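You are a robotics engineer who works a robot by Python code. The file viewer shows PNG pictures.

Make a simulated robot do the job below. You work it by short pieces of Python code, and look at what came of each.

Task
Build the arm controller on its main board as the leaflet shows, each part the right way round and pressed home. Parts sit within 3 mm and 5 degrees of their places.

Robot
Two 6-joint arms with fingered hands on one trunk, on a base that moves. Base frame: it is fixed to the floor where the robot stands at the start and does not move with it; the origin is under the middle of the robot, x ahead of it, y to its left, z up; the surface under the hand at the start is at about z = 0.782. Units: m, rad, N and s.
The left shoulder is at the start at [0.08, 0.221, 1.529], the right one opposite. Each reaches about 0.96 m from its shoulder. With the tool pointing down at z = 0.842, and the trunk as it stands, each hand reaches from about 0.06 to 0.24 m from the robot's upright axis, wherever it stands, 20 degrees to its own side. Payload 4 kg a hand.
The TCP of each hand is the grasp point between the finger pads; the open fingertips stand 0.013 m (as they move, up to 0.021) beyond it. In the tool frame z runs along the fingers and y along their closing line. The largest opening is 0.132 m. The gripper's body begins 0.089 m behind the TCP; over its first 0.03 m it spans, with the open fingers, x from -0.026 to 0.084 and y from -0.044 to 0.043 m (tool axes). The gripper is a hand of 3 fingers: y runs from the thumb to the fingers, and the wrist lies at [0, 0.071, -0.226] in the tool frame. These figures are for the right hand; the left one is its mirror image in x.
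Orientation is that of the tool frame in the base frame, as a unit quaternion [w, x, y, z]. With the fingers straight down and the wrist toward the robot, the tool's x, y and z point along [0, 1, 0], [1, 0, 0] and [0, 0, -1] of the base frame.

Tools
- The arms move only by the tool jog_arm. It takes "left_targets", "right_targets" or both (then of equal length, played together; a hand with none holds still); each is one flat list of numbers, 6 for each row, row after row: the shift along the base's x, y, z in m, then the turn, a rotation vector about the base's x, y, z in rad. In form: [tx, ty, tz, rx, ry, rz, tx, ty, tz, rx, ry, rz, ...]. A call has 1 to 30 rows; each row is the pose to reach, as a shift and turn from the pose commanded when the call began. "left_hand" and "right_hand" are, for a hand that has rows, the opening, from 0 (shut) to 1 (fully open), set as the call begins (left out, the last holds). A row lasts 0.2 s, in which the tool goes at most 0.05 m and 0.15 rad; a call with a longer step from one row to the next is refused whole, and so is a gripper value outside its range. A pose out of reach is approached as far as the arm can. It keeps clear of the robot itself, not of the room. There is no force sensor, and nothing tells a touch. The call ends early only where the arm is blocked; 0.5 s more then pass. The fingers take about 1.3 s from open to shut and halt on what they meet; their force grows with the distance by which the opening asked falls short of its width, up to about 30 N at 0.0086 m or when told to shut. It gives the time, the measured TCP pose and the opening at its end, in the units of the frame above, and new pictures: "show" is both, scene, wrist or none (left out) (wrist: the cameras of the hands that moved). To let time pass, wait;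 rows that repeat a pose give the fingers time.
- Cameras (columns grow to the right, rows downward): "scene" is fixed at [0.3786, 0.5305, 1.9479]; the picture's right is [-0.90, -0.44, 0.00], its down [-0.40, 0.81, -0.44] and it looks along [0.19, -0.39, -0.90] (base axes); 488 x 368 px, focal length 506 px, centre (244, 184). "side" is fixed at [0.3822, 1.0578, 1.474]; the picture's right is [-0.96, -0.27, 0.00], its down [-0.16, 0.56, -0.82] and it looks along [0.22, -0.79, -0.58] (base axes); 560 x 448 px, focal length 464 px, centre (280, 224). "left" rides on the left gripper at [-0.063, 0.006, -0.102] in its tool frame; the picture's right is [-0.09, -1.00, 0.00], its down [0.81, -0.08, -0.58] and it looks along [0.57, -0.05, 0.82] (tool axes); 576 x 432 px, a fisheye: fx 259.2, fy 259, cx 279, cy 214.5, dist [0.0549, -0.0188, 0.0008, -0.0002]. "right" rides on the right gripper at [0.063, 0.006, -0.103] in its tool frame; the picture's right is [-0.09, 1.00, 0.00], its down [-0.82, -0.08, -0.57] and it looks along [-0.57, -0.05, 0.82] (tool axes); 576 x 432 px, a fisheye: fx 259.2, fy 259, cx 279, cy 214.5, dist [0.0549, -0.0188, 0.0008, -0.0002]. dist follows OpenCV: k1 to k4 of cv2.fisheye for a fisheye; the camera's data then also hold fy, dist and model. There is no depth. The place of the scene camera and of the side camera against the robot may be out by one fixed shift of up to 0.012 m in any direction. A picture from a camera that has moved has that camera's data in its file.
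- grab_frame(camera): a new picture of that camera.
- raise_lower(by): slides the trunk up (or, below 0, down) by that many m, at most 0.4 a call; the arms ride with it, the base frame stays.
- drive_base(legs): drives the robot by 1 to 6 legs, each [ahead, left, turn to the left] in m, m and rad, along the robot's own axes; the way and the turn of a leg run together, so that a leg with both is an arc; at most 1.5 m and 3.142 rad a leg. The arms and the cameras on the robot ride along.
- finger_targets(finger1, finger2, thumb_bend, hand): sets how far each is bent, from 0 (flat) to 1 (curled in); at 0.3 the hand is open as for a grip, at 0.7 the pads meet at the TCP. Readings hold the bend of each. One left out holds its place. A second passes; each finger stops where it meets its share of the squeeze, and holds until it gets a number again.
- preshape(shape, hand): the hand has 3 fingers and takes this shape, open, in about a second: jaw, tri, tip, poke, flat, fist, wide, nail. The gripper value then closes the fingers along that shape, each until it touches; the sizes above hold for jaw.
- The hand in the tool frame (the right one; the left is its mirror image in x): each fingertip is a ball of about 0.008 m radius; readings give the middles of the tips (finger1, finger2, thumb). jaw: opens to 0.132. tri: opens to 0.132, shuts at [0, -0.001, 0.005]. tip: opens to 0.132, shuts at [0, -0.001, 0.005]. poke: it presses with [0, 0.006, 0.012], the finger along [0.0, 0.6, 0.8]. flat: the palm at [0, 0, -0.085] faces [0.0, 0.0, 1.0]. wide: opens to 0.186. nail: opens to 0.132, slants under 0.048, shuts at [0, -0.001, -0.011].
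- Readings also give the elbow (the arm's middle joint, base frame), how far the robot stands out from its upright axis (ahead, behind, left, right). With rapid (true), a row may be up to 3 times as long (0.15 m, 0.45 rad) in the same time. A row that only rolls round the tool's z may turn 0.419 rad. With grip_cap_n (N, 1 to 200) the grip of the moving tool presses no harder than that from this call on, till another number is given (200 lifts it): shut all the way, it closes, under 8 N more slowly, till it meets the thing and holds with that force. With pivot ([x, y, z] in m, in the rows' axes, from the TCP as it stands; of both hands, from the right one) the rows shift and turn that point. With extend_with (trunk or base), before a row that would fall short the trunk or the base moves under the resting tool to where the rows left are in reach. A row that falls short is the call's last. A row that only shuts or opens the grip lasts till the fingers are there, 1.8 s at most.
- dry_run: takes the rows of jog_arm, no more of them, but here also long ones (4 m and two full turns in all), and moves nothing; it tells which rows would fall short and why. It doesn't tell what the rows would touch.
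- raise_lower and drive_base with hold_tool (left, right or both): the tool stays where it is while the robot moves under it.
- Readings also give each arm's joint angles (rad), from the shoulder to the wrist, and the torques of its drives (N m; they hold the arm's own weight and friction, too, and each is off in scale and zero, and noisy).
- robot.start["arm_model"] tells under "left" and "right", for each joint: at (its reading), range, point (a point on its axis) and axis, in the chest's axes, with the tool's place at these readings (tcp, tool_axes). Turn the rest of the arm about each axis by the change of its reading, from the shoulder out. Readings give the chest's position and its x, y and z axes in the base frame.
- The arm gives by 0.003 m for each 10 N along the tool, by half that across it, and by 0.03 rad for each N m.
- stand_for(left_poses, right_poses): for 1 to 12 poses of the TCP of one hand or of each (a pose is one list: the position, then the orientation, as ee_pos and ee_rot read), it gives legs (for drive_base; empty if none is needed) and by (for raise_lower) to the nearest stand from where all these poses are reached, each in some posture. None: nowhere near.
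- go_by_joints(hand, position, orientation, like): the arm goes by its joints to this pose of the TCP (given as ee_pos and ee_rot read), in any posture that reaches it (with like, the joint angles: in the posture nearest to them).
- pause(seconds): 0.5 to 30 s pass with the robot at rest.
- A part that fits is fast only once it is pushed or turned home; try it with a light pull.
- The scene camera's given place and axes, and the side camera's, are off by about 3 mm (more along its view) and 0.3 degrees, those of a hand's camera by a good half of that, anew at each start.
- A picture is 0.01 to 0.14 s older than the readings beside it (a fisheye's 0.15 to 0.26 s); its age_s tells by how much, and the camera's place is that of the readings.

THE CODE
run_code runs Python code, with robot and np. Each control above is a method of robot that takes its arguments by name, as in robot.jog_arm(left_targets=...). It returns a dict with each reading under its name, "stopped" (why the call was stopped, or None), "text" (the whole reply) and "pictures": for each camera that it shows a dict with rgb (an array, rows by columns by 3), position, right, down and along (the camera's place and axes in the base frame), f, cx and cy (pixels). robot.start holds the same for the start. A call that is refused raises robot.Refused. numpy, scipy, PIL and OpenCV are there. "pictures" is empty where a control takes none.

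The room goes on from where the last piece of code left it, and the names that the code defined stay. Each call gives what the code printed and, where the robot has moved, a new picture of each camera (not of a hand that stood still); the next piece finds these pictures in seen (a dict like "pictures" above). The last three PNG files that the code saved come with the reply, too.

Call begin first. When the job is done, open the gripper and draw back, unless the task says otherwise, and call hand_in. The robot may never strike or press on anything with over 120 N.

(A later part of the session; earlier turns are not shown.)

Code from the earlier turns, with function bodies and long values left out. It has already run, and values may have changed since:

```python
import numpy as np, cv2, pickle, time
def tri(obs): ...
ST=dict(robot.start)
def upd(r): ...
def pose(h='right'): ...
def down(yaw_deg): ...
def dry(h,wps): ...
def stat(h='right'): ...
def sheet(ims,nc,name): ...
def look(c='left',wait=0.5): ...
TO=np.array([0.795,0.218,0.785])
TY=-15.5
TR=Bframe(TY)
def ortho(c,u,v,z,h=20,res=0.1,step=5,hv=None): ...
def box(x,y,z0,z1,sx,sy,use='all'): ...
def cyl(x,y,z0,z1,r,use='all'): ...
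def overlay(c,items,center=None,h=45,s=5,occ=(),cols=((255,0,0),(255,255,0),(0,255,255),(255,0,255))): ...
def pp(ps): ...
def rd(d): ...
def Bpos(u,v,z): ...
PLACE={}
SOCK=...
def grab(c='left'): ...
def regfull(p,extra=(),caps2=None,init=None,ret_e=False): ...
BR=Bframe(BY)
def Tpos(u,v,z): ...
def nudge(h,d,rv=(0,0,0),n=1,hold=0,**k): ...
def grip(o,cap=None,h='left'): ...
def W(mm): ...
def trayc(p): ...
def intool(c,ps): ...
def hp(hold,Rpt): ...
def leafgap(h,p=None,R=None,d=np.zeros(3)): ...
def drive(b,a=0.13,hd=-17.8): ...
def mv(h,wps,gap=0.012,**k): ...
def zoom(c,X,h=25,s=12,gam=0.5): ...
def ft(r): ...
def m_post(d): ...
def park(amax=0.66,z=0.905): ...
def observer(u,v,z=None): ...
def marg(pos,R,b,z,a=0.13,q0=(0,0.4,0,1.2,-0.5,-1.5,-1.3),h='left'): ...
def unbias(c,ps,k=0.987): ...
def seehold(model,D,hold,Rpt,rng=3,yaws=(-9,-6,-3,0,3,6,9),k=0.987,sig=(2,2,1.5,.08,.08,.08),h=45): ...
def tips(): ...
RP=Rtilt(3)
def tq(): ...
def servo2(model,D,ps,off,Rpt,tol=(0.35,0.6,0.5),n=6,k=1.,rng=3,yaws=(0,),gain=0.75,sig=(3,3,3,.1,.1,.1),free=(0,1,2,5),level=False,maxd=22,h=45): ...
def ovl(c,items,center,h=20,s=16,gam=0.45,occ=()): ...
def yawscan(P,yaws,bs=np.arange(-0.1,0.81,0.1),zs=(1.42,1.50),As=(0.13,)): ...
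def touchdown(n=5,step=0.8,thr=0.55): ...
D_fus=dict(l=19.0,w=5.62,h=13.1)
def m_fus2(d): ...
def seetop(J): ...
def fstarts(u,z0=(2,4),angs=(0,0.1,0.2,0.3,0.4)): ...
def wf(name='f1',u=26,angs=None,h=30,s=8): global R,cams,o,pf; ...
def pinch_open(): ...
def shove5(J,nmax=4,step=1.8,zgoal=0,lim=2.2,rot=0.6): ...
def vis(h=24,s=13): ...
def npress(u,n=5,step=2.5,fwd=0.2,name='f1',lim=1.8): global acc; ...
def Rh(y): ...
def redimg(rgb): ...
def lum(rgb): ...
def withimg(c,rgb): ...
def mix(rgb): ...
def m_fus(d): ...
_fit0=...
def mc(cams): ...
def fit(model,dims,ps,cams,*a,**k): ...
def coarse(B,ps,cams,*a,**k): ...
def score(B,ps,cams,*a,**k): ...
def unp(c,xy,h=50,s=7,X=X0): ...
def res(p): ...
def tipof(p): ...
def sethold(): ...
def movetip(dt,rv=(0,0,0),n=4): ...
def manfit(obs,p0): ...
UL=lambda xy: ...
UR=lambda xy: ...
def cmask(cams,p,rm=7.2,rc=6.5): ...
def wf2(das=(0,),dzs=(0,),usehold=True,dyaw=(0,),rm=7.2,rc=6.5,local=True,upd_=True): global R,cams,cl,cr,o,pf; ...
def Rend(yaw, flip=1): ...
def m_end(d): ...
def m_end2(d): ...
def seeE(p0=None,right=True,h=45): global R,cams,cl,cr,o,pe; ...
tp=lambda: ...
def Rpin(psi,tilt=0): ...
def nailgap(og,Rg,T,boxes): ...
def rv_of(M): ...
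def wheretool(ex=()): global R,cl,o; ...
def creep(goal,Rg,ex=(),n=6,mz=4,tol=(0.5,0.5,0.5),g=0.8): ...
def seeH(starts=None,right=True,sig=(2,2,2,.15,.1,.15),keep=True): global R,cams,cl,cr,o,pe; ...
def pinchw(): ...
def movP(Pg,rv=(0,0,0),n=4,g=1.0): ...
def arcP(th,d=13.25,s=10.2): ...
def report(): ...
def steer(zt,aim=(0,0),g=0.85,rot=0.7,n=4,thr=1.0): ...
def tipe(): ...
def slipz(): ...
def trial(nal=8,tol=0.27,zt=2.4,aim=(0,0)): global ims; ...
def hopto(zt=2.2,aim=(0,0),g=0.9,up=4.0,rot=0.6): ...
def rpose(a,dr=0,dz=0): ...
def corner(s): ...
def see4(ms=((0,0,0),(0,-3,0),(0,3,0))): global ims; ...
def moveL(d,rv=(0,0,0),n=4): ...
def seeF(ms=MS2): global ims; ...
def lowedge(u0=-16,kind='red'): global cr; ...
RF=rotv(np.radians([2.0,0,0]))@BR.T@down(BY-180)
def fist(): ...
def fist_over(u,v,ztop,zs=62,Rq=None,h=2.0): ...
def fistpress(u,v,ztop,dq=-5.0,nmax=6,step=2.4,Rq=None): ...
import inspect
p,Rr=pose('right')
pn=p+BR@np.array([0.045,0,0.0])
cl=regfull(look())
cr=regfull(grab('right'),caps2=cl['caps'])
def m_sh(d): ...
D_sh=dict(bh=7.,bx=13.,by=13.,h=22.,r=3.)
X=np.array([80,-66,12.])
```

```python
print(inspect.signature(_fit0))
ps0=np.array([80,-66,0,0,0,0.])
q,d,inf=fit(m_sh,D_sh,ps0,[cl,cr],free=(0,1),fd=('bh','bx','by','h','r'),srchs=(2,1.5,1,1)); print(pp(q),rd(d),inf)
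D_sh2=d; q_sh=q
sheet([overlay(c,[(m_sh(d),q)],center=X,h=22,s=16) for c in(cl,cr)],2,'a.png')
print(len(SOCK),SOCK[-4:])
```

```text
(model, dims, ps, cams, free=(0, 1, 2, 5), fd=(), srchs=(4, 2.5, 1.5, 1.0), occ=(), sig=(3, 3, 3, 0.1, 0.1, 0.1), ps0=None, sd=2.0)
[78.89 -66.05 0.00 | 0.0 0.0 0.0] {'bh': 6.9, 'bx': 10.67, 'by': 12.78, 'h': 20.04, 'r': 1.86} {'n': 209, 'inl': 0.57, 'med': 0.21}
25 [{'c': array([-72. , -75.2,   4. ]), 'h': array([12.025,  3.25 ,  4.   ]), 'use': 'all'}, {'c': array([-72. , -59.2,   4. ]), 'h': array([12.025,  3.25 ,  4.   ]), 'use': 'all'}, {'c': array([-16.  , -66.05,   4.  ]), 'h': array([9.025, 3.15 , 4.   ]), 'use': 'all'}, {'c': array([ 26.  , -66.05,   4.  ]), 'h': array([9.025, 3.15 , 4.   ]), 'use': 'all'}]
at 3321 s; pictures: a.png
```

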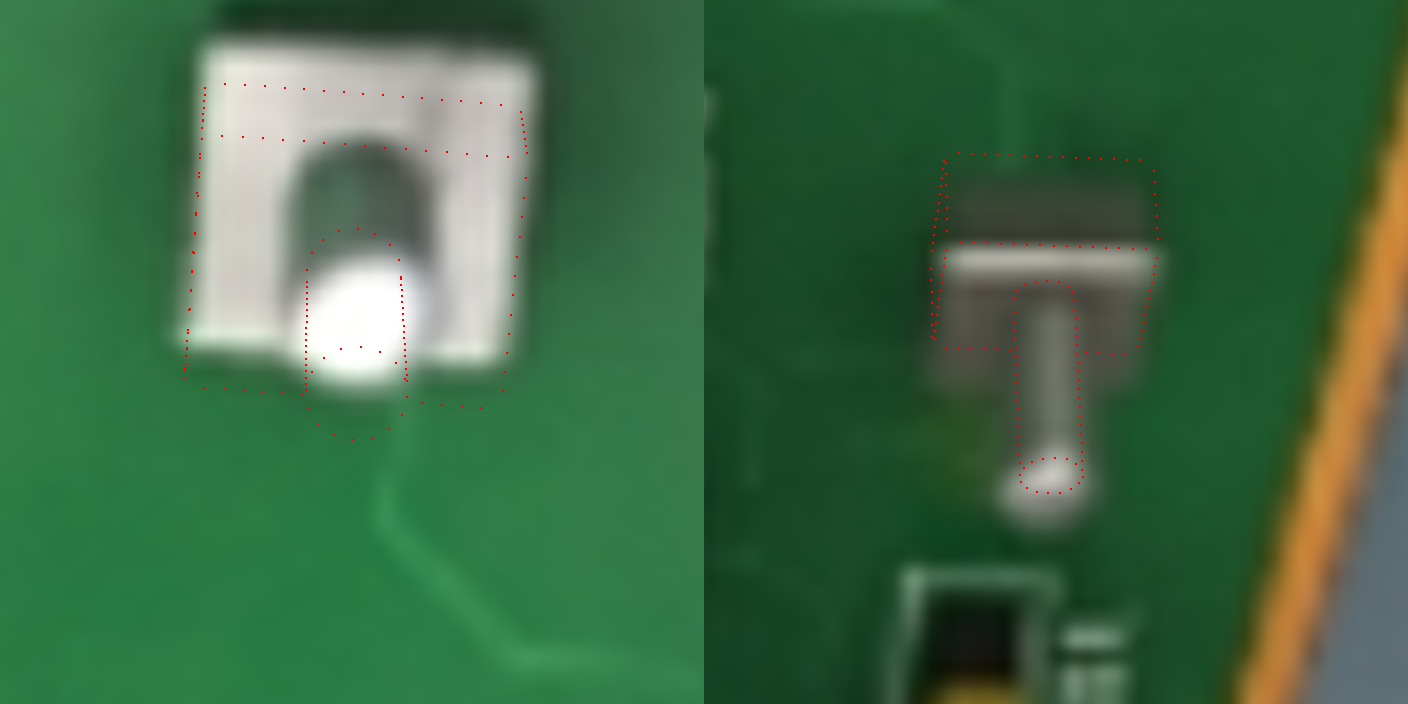

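```python
def T2(a,b,X=X,h=22,s=16,cams=None):
    c1,c2=cams or (cl,cr)
    return tri([(c1,unp(c1,a,h,s,X)),(c2,unp(c2,b,h,s,X))])
print('top',T2((358,330),(1052-704,487)))
print('corner +u,-v',T2((175,352),(1172-704,245)))
print('corner +u,+v',T2((510,372),(942-704,243)))
print('corner -u,-v',T2((200,48),(1148-704,385)))
print('corner -u,+v',T2((538,66),(930-704,382)))
ps0=np.array([76,-66,0,0,0,0.]); D_sh=dict(bh=7.,bx=12.,by=12.,h=19.,r=3.)
q,d,inf=fit(m_sh,D_sh,ps0,[cl,cr],free=(0,1),fd=('bh','bx','by','h','r'),srchs=(2,1.5,1,1)); print(pp(q),rd(d),inf)
sheet([overlay(c,[(m_sh(d),q)],center=X,h=22,s=16) for c in(cl,cr)],2,'a.png')
```

```text
top (array([ 76.572 , -66.1892,  18.6964]), [[0.5, -0.0], [0.3, -0.0]])
corner +u,-v (array([ 83.1372, -73.1164,   5.0898]), [[0.2, -0.0], [0.1, 0.0]])
corner +u,+v (array([ 82.834 , -59.3394,   5.3488]), [[0.5, -0.0], [0.3, -0.0]])
corner -u,-v (array([ 70.0115, -73.0899,   6.0634]), [[-0.1, 0.0], [-0.0, 0.0]])
corner -u,+v (array([ 69.6382, -59.6388,   6.125 ]), [[0.4, -0.0], [0.3, -0.0]])
[75.84 -66.06 0.00 | 0.0 0.0 0.0] {'bh': 7.45, 'bx': 12.63, 'by': 12.64, 'h': 18.91, 'r': 2.95} {'n': 278, 'inl': 0.73, 'med': 0.2}
at 3321 s; pictures: a.png
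```

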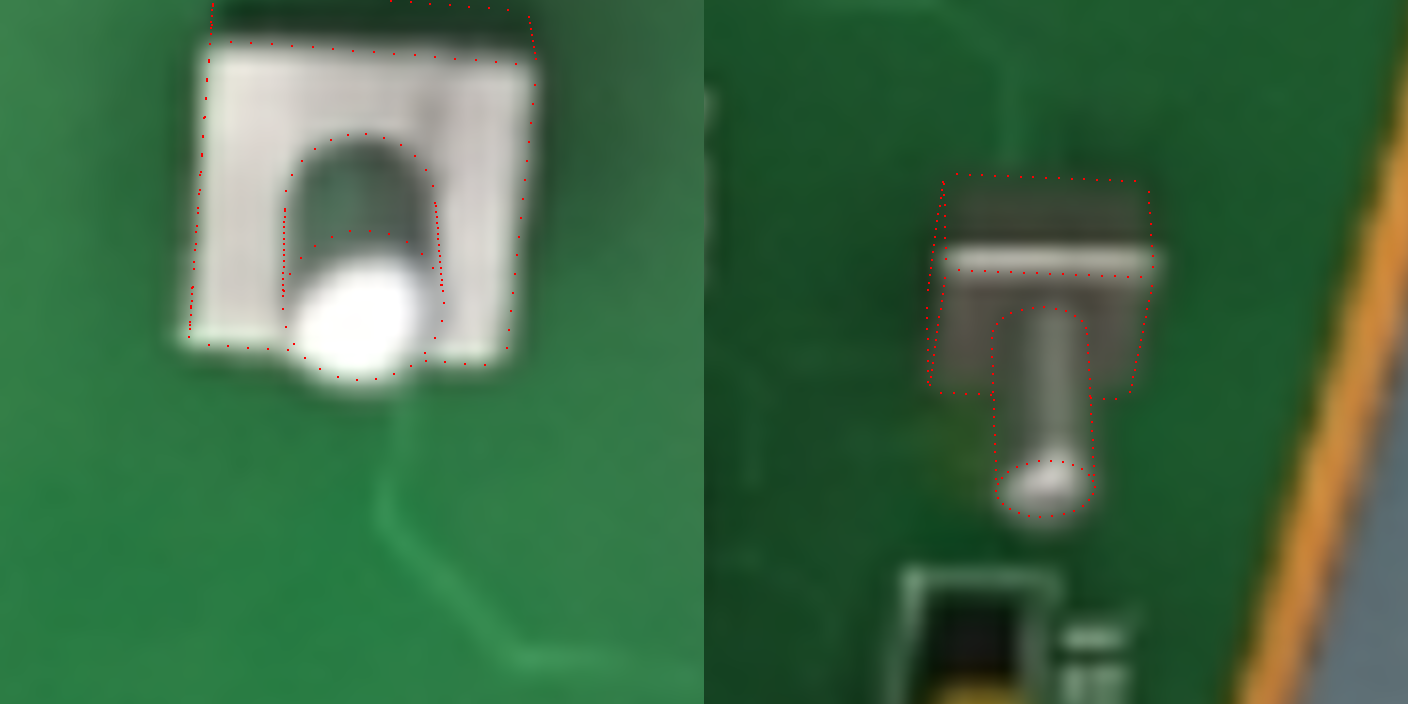

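```python
PLACE['knob']=(75.95,-66.05); D_sh=dict(bh=7.2,bx=12.4,by=12.4,h=19.,r=3.)
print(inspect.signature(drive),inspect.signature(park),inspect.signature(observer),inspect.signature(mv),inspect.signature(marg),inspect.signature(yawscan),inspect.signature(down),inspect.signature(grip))
for b in(0.42,0.48,0.52):
    print(b,[(y,round(marg(Tpos(-76,-94,18),down(TY+y),b,1.47)[0],2)) for y in(-60,-90,-120,-150,-180)])
park(); stat()
print(leafgap('left'),leafgap('right'))
```

```text
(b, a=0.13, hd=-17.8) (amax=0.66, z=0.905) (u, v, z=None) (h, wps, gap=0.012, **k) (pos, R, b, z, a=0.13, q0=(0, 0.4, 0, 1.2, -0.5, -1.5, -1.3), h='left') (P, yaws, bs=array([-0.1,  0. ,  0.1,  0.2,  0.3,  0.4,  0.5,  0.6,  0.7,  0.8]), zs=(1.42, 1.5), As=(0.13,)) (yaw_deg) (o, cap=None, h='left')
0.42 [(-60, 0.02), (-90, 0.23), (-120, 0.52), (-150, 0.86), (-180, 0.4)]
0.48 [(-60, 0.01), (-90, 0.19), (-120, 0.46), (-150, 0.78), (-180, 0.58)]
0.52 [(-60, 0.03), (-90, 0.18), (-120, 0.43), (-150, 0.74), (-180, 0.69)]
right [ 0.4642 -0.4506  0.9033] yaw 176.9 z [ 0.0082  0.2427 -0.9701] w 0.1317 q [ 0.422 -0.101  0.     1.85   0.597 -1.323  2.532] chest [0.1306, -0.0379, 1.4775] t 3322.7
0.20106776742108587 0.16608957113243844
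at 3323 s; pictures: scene, right, left, side
```

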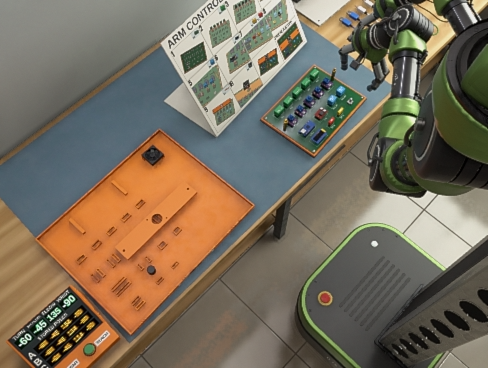

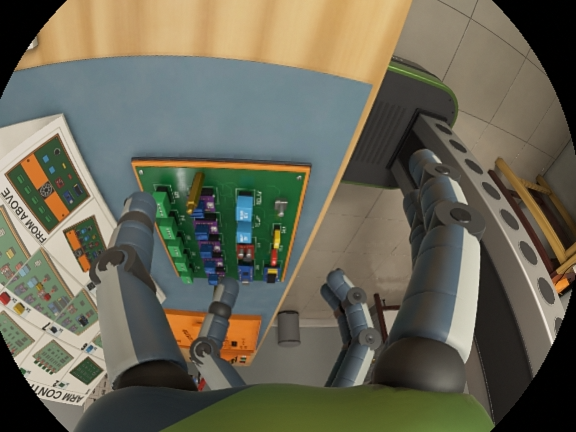

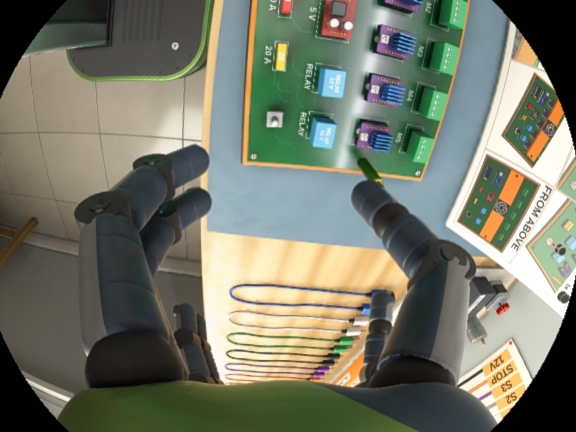

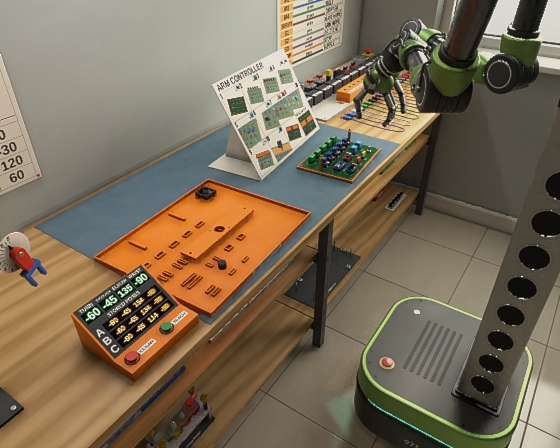

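```python
drive(0.48); stat()
p,R0=pose('left'); print('left in tray',(TR.T@(p-TO)*1000).round(0)); p,_=pose('right'); print('right in tray',(TR.T@(p-TO)*1000).round(0))
mv('left',[(Tpos(-55,-94,90),down(TY-180))],step=0.025)
mv('left',[(Tpos(-55,-94,50),down(TY-180))],step=0.015)
c1=trayc(look()); print(c1['position'].round(1))
XK=np.array([-76.4,-94.5,10])
sheet([zoom(c1,XK,h=40,s=10)],1,'a.png')
```

```text
base [  0.127   0.48  -17.475] None
right [0.6063 0.0053 0.9044] yaw 177.1 z [ 0.0075  0.2371 -0.9715] w 0.1317 q [ 0.422 -0.101  0.     1.85   0.597 -1.323  2.531] chest [0.2699, 0.4192, 1.4777] t 3325.3
left in tray [ 148. -142.  122.]
right in tray [ 255. -125.  119.]
[-117.6  -99.3  152.3]
at 3329 s; pictures: scene, right, left, side, a.png
```

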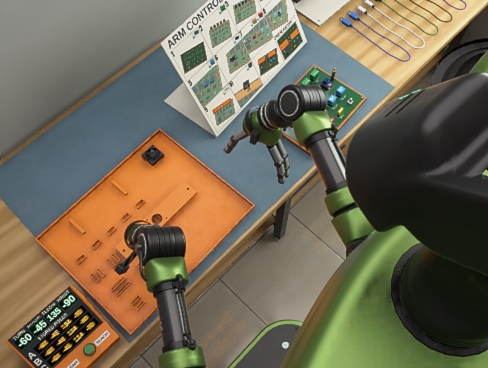

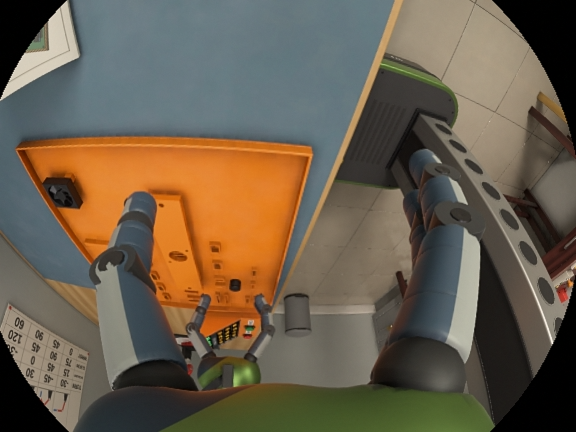

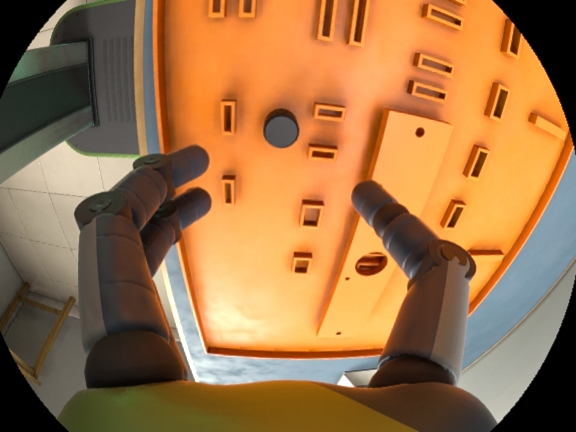

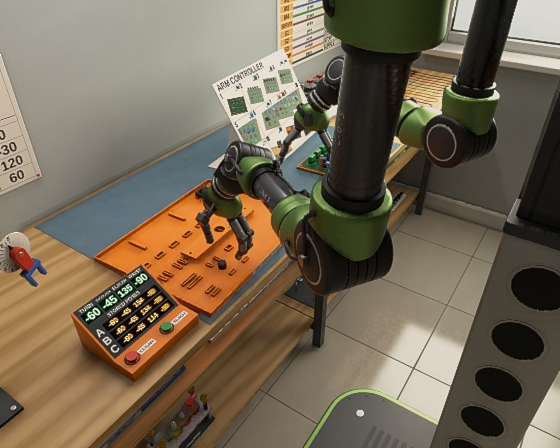

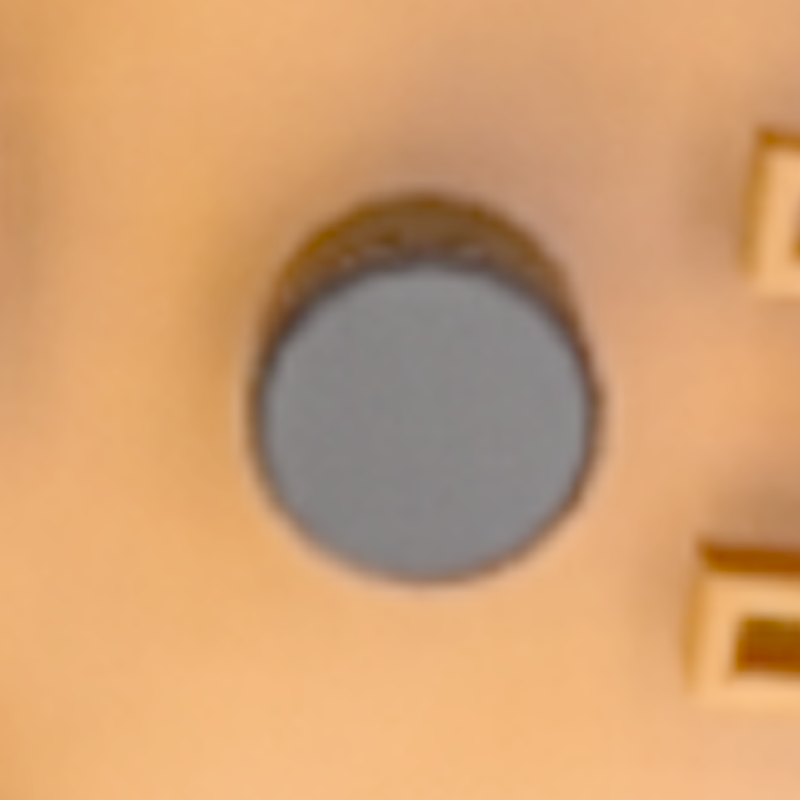

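```python
KC=[c1]
for u,v,z in[(-115,-94,45),(-20,-94,50)]:
    mv('left',[(Tpos(u,v,z),down(TY-180))],step=0.015); KC.append(trayc(look()))
mv('left',[(Tpos(-85,-75,45),down(TY-130))],step=0.015); KC.append(trayc(look()))
print([c['position'].round(1) for c in KC])
def m_knob(d): return [cyl(0,0,-d['kh'],0,d['kr'])]
D_knob=dict(kh=16.,kr=9.5)
p0=np.array([-76.4,-94.5,15,0,0,0.])
for c in KC: print(pp(coarse(m_knob(D_knob),p0,[c],4,0.5)))
p=coarse(m_knob(D_knob),p0,KC,4,0.5,zs=(-2,-1,0,1,2))
q,d,inf=fit(m_knob,D_knob,p,KC,free=(0,1,2),fd=('kh','kr'),srchs=(2,1.5,1,1)); print(pp(q),rd(d),inf)
sheet([overlay(c,[(m_knob(d),q)],center=q[:3]-[0,0,7],h=32,s=10) for c in KC],2,'a.png')
sheet([zoom(c,q[:3]-[0,0,7],h=32,s=10,gam=0.4) for c in KC],2,'b.png')
```

```text
[array([-117.6,  -99.3,  152.3]), array([-177. , -101. ,  147.7]), array([ -82.8, -100.3,  152.1]), array([-119.8, -125.6,  145.9])]
[-75.90 -93.00 15.00 | 0.0 0.0 0.0]
[-76.90 -94.50 15.00 | 0.0 0.0 0.0]
[-78.90 -95.00 15.00 | 0.0 0.0 0.0]
[-77.40 -94.50 15.00 | 0.0 0.0 0.0]
[-77.49 -94.54 13.48 | 0.0 0.0 0.0] {'kh': 14.11, 'kr': 9.82} {'n': 377, 'inl': 0.59, 'med': 0.24}
at 3336 s; pictures: scene, left, side, a.png, b.png
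```

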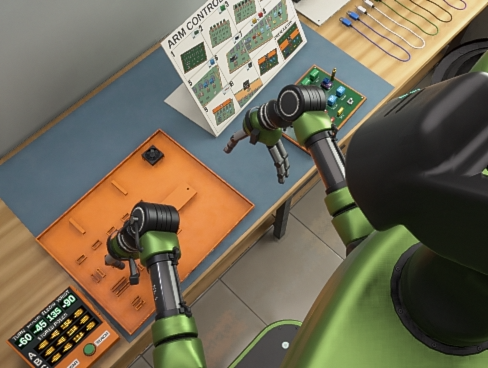

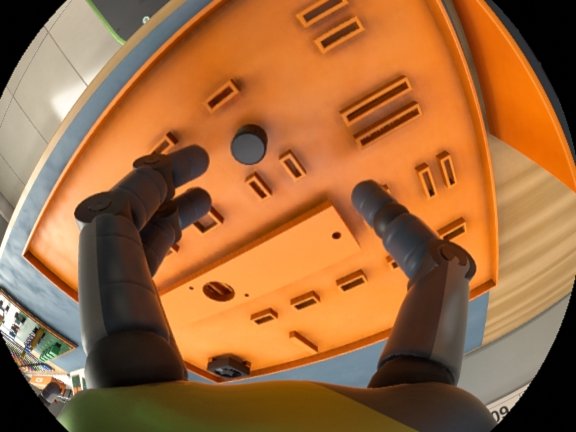

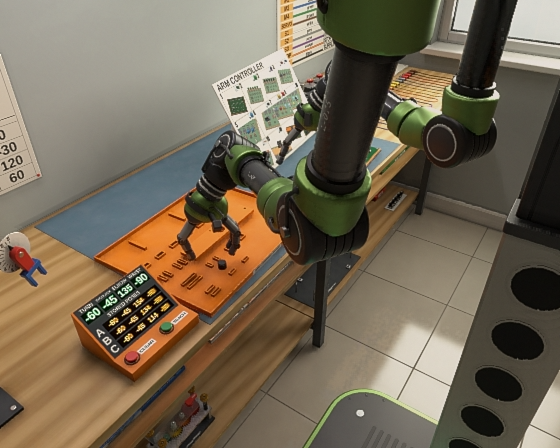

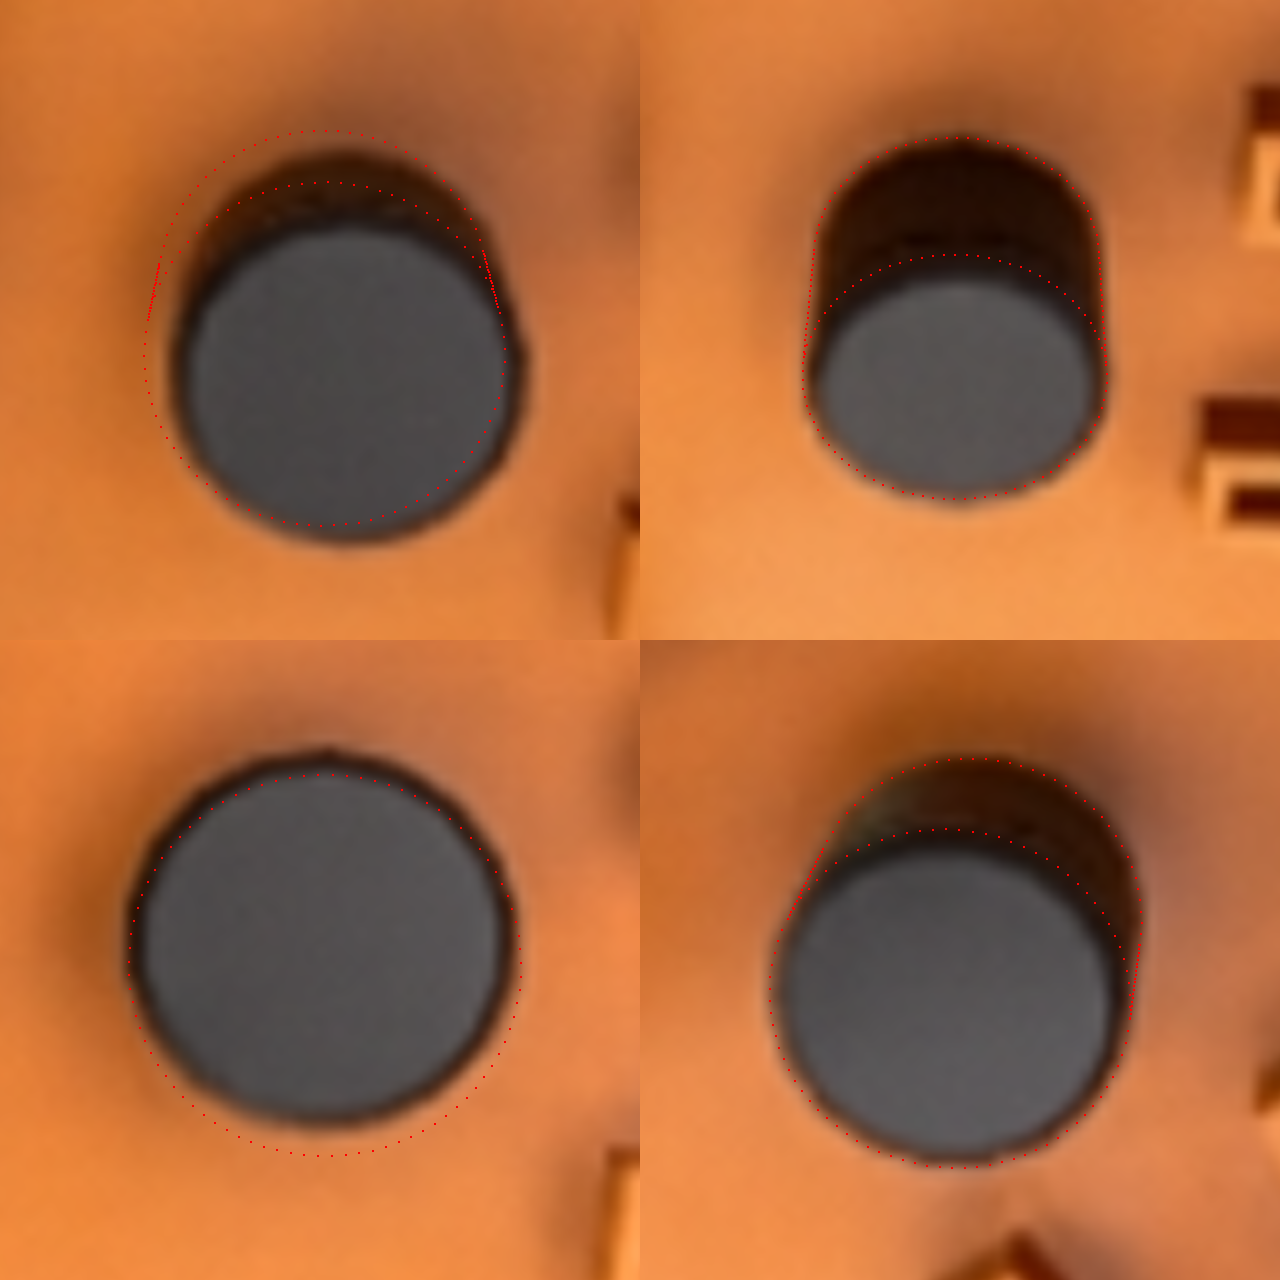

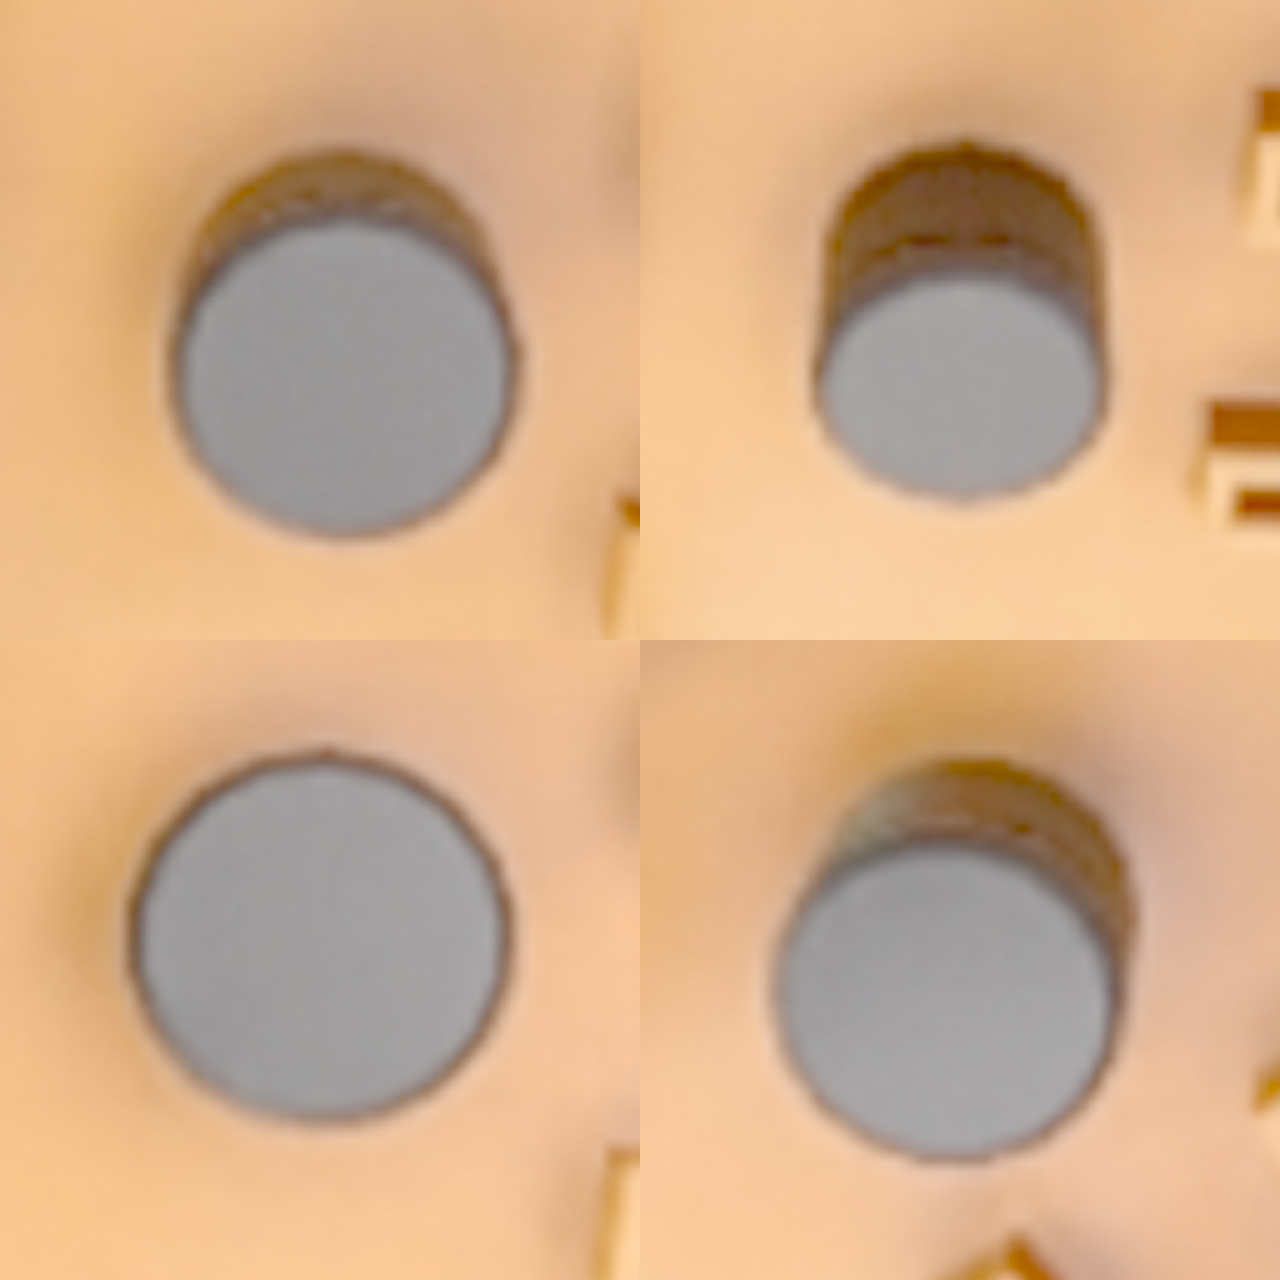

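```python
def m_knob(d): return [cyl(0,0,-d['kh'],-d['ch'],d['kr']),cyl(0,0,-0.05,0,d['rt'],'top')]
D_knob=dict(kh=15.5,kr=9.5,ch=0.8,rt=8.8)
for c in KC:
    p=coarse(m_knob(D_knob),p0,[c],4,0.25)
    q,d,inf=fit(m_knob,D_knob,p,[c],free=(0,1),fd=('kh','kr','rt'),srchs=(1.5,1,0.8)); print(pp(q),rd(d),inf)
im=ortho(KC[0],-76,-94,7,h=55,res=0.12,step=10)
sheet([im],1,'a.png')
```

```text
[-76.58 -93.19 15.00 | 0.0 0.0 0.0] {'kh': 14.92, 'kr': 9.76, 'ch': 0.8, 'rt': 8.54} {'n': 185, 'inl': 0.86, 'med': 0.11}
[-77.48 -94.37 15.00 | 0.0 0.0 0.0] {'kh': 15.63, 'kr': 9.74, 'ch': 0.8, 'rt': 8.83} {'n': 183, 'inl': 0.79, 'med': 0.13}
[-78.78 -94.91 15.00 | 0.0 0.0 0.0] {'kh': 15.5, 'kr': 9.76, 'ch': 0.8, 'rt': 8.6} {'n': 136, 'inl': 0.95, 'med': 0.05}
[-77.82 -94.84 15.00 | 0.0 0.0 0.0] {'kh': 15.03, 'kr': 9.74, 'ch': 0.8, 'rt': 8.47} {'n': 195, 'inl': 0.89, 'med': 0.1}
at 3336 s; pictures: a.png
```

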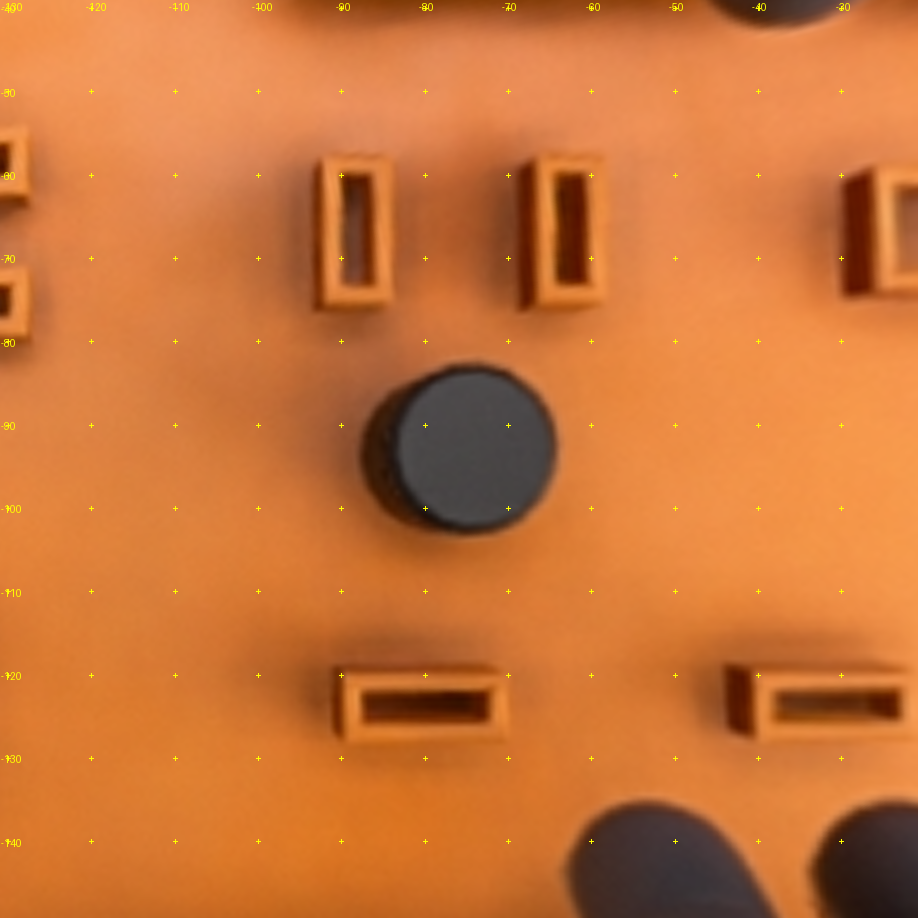

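```python
for n in['RP','RPr','RB','R180','RC']:
    try: print(n,np.array(globals()[n]).round(3).tolist())
    except Exception as e: print(n,e)
mv('left',[(Tpos(-77,-93,45),down(TY-180))],step=0.015)
for w in(14,23):
    grip(W(w),200); upd(robot.pause(seconds=0.5)); print(w,ST['left_grip_width'],(np.array(ST['left_fingertips'])*1000).round(1).tolist())
D_knob=dict(kh=15.2,kr=9.72,ch=0.9,rt=8.6)
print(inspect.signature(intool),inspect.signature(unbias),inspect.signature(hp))
```

```text
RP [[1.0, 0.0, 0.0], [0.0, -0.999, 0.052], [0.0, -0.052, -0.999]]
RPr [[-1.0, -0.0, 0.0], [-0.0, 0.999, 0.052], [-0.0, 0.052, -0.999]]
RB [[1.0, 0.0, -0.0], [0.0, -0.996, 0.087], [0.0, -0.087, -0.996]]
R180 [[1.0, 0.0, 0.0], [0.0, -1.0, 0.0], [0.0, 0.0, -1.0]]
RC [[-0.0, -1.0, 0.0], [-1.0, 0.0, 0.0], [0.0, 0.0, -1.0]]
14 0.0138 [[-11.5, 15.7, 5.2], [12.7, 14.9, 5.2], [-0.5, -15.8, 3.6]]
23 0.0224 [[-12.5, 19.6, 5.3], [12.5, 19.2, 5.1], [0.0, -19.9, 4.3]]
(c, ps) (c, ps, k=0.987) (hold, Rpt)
at 3342 s; pictures: scene, left, side
```

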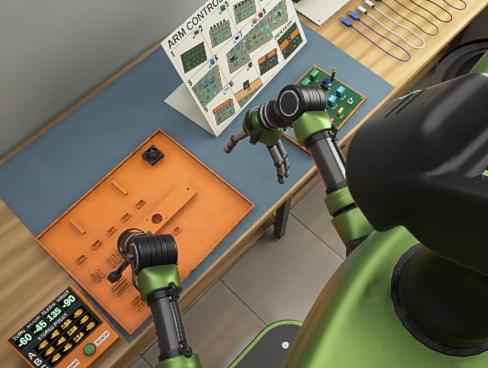

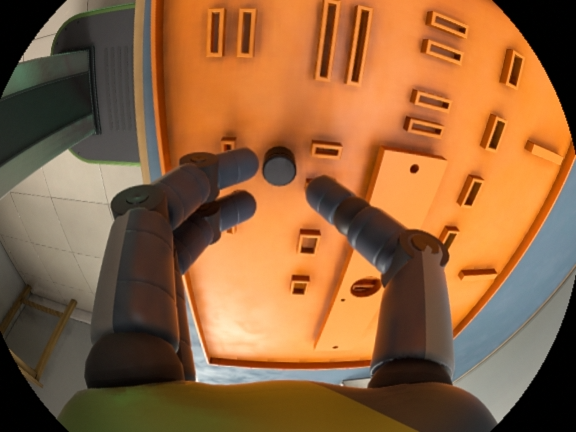

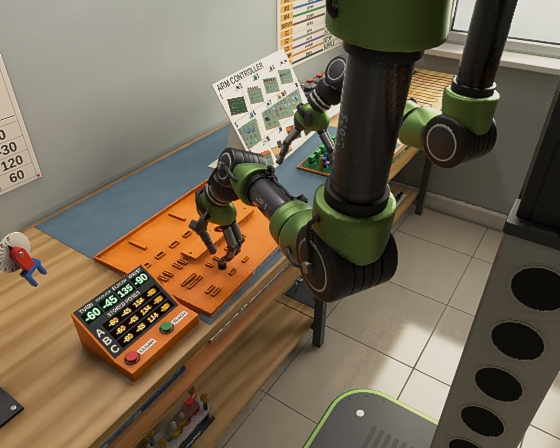

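```python
ps=np.array([-77.3,-94.3,15,0,0,0.])
ims=[]
for z in(22,11,3.5):
    hold,im,ps=servo2(m_knob,D_knob,ps,(-0.6,2.0,z),RP,free=(0,1),tol=(0.6,0.6,0.8),h=45); ims.append(im); print(hp(hold,RP),tq().round(1),tips())
sheet(ims,3,'a.png')
```

```text
servo 1 [-76.16 -95.47 15.00 | 0.0 0.0 0.0] err [-0.16  0.01  0.29] [-0.1  0.2  0.1] {'n': 167, 'inl': 0.79, 'med': 0.14}
[-0.84 -3.21 -22.14 | -0.1 0.2 0.1] [9.7 7.8] [[19.6, 5.3], [19.2, 5.1], [-19.9, 4.3]]
servo 4 [-77.45 -95.28 15.00 | 0.0 0.0 0.0] err [ 0.39  0.04 -0.04] [0.  0.  0.1] {'n': 192, 'inl': 0.77, 'med': 0.18}
[-0.21 -2.61 -10.84 | 0.0 0.0 0.1] [9.5 7.7] [[19.6, 5.3], [19.2, 5.1], [-19.9, 4.3]]
servo 2 [-76.73 -93.93 15.00 | 0.0 0.0 0.0] err [ 0.11 -0.6   0.03] [ 0.1  0.  -0.4] {'n': 182, 'inl': 0.76, 'med': 0.12}
[-0.50 -1.58 -3.45 | 0.1 0.0 -0.4] [9. 8.] [[19.6, 5.3], [19.2, 5.1], [-19.9, 4.3]]
at 3352 s; pictures: scene, left, side, a.png
```

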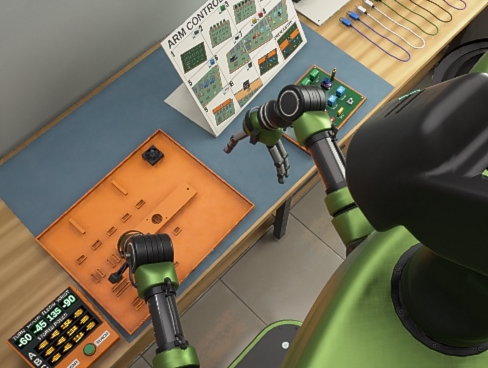

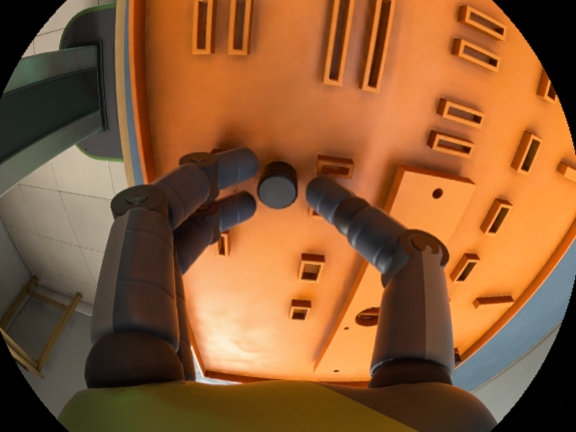

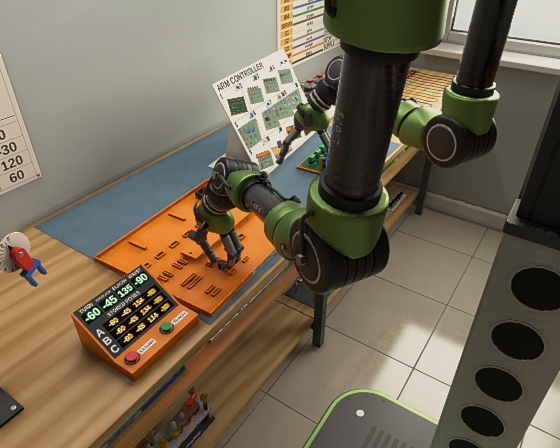

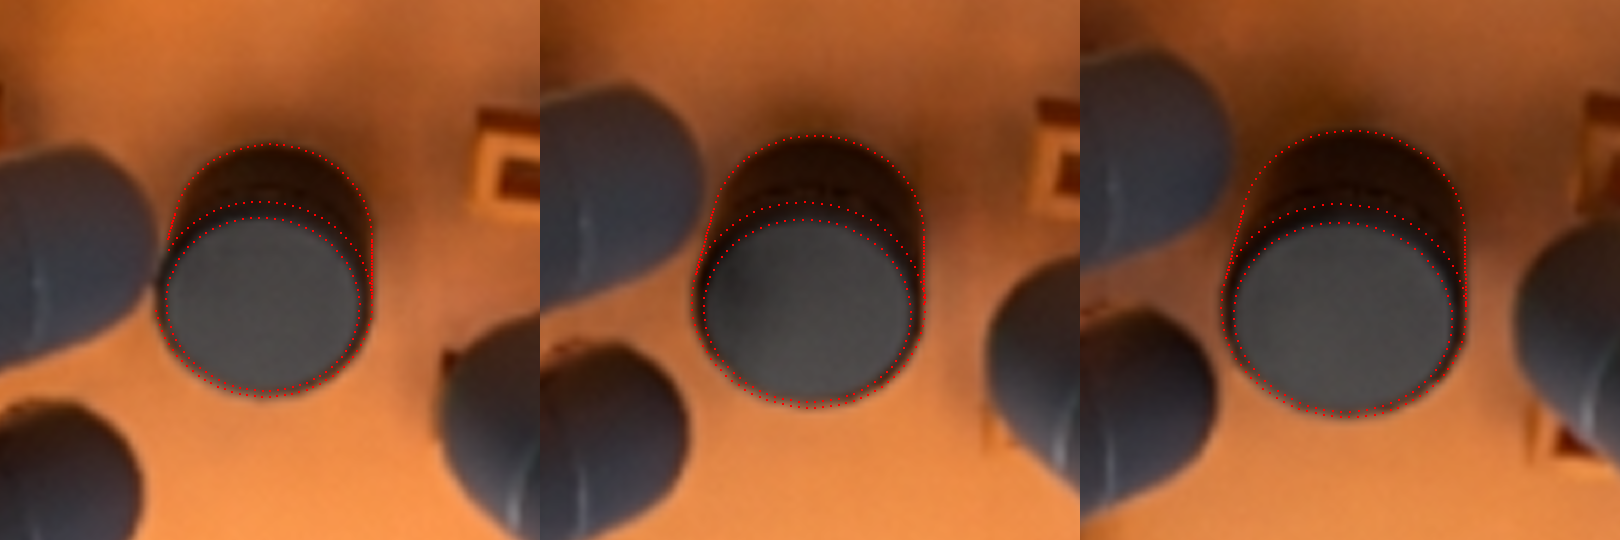

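```python
t=touchdown(n=5,step=0.8)
print(t)
c=trayc(look()); q,_,inf=fit(m_knob,D_knob,ps,[c],free=(0,1),srchs=(2,1.3,1)); print(pp(q),inf,hp(intool(c,q),RP))
q2,_,inf=fit(m_knob,D_knob,q,[c],free=(0,1,2),srchs=(1.5,1.3,1)); print(pp(q2),inf,hp(intool(c,q2),RP))
```

```text
z 18.8 dtq [ 0.41 -0.45] [[19.6, 5.3], [19.2, 5.1], [-19.9, 4.3]]
  z 18.3 dtq [-0.13 -0.64] [[19.6, 5.3], [19.2, 5.1], [-19.9, 4.3]]
  z 17.7 dtq [-0.5 -1.2] [[19.6, 5.3], [19.2, 5.1], [-19.9, 4.3]]
  z 17.2 dtq [-0.74 -1.42] [[19.6, 5.3], [19.2, 5.1], [-20.6, 3.9]]
True
[-77.48 -94.25 15.00 | 0.0 0.0 0.0] {'n': 176, 'inl': 0.74, 'med': 0.15} [-0.49 -2.49 -2.01 | -0.2 -0.0 -0.3]
[-77.77 -94.26 15.58 | 0.0 0.0 0.0] {'n': 185, 'inl': 0.73, 'med': 0.12} [-0.79 -2.49 -1.42 | -0.2 -0.0 -0.3]
at 3357 s; pictures: scene, side
```

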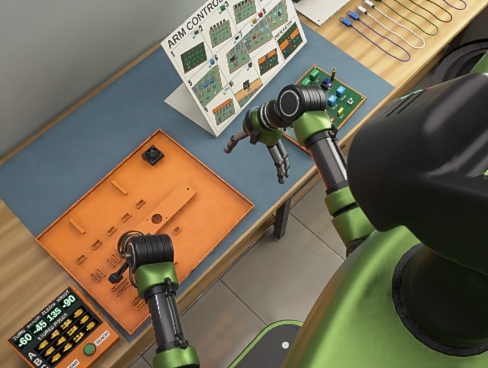

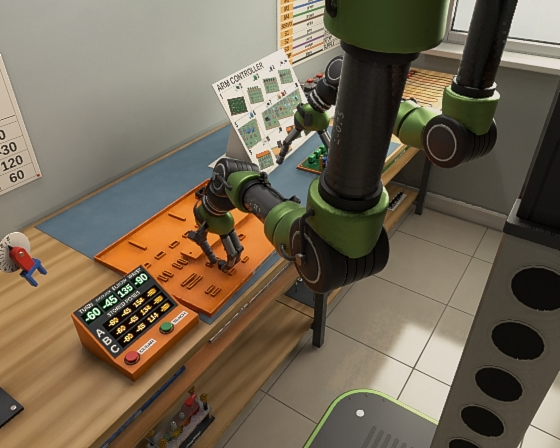

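```python
nudge('left',[0,0,0.0006])
grip(W(6),5); upd(robot.pause(seconds=1.0)); print(ST['left_grip_width'],(np.array(ST['left_fingertips'])*1000).round(1).tolist())
c=trayc(look()); q,_,inf=fit(m_knob,D_knob,q2,[c],free=(0,1,2,3,4),sig=(2,2,1.5,.08,.08,.08),srchs=(2,1.3,1)); print(pp(q),inf,hp(intool(c,q),RP)); im1=overlay(c,[(m_knob(D_knob),q)],h=45,s=7)
hold=intool(c,q)
nudge('left',[0,0,0.012],n=4)
hold,im,q,inf=seehold(m_knob,D_knob,hold,RP,k=1,yaws=(0,))
sheet([im1,overlay(trayc(grab('left')),[(m_knob(D_knob),q)],h=45,s=7)],2,'a.png')
```

```text
0.0141 [[-12.0, 13.1, 5.0], [11.9, 13.5, 5.9], [-0.4, -15.8, 3.2]]
[-78.93 -93.43 16.52 | 1.3 0.2 0.0] {'n': 109, 'inl': 0.72, 'med': 0.17} [-1.57 -1.45 -0.49 | 1.2 0.2 -0.3]
held [-80.40 -94.66 28.70 | -0.2 -0.4 0.1] [-1.68 -1.06 -0.63 | -0.1 -0.4 -0.3] {'n': 122, 'inl': 0.79, 'med': 0.13, 'sc': 0.69} 0.0128 [[-12.0, 13.1, 5.0], [11.9, 13.5, 5.9], [-0.6, -15.7, 4.0]]
at 3361 s; pictures: scene, left, side, a.png
```

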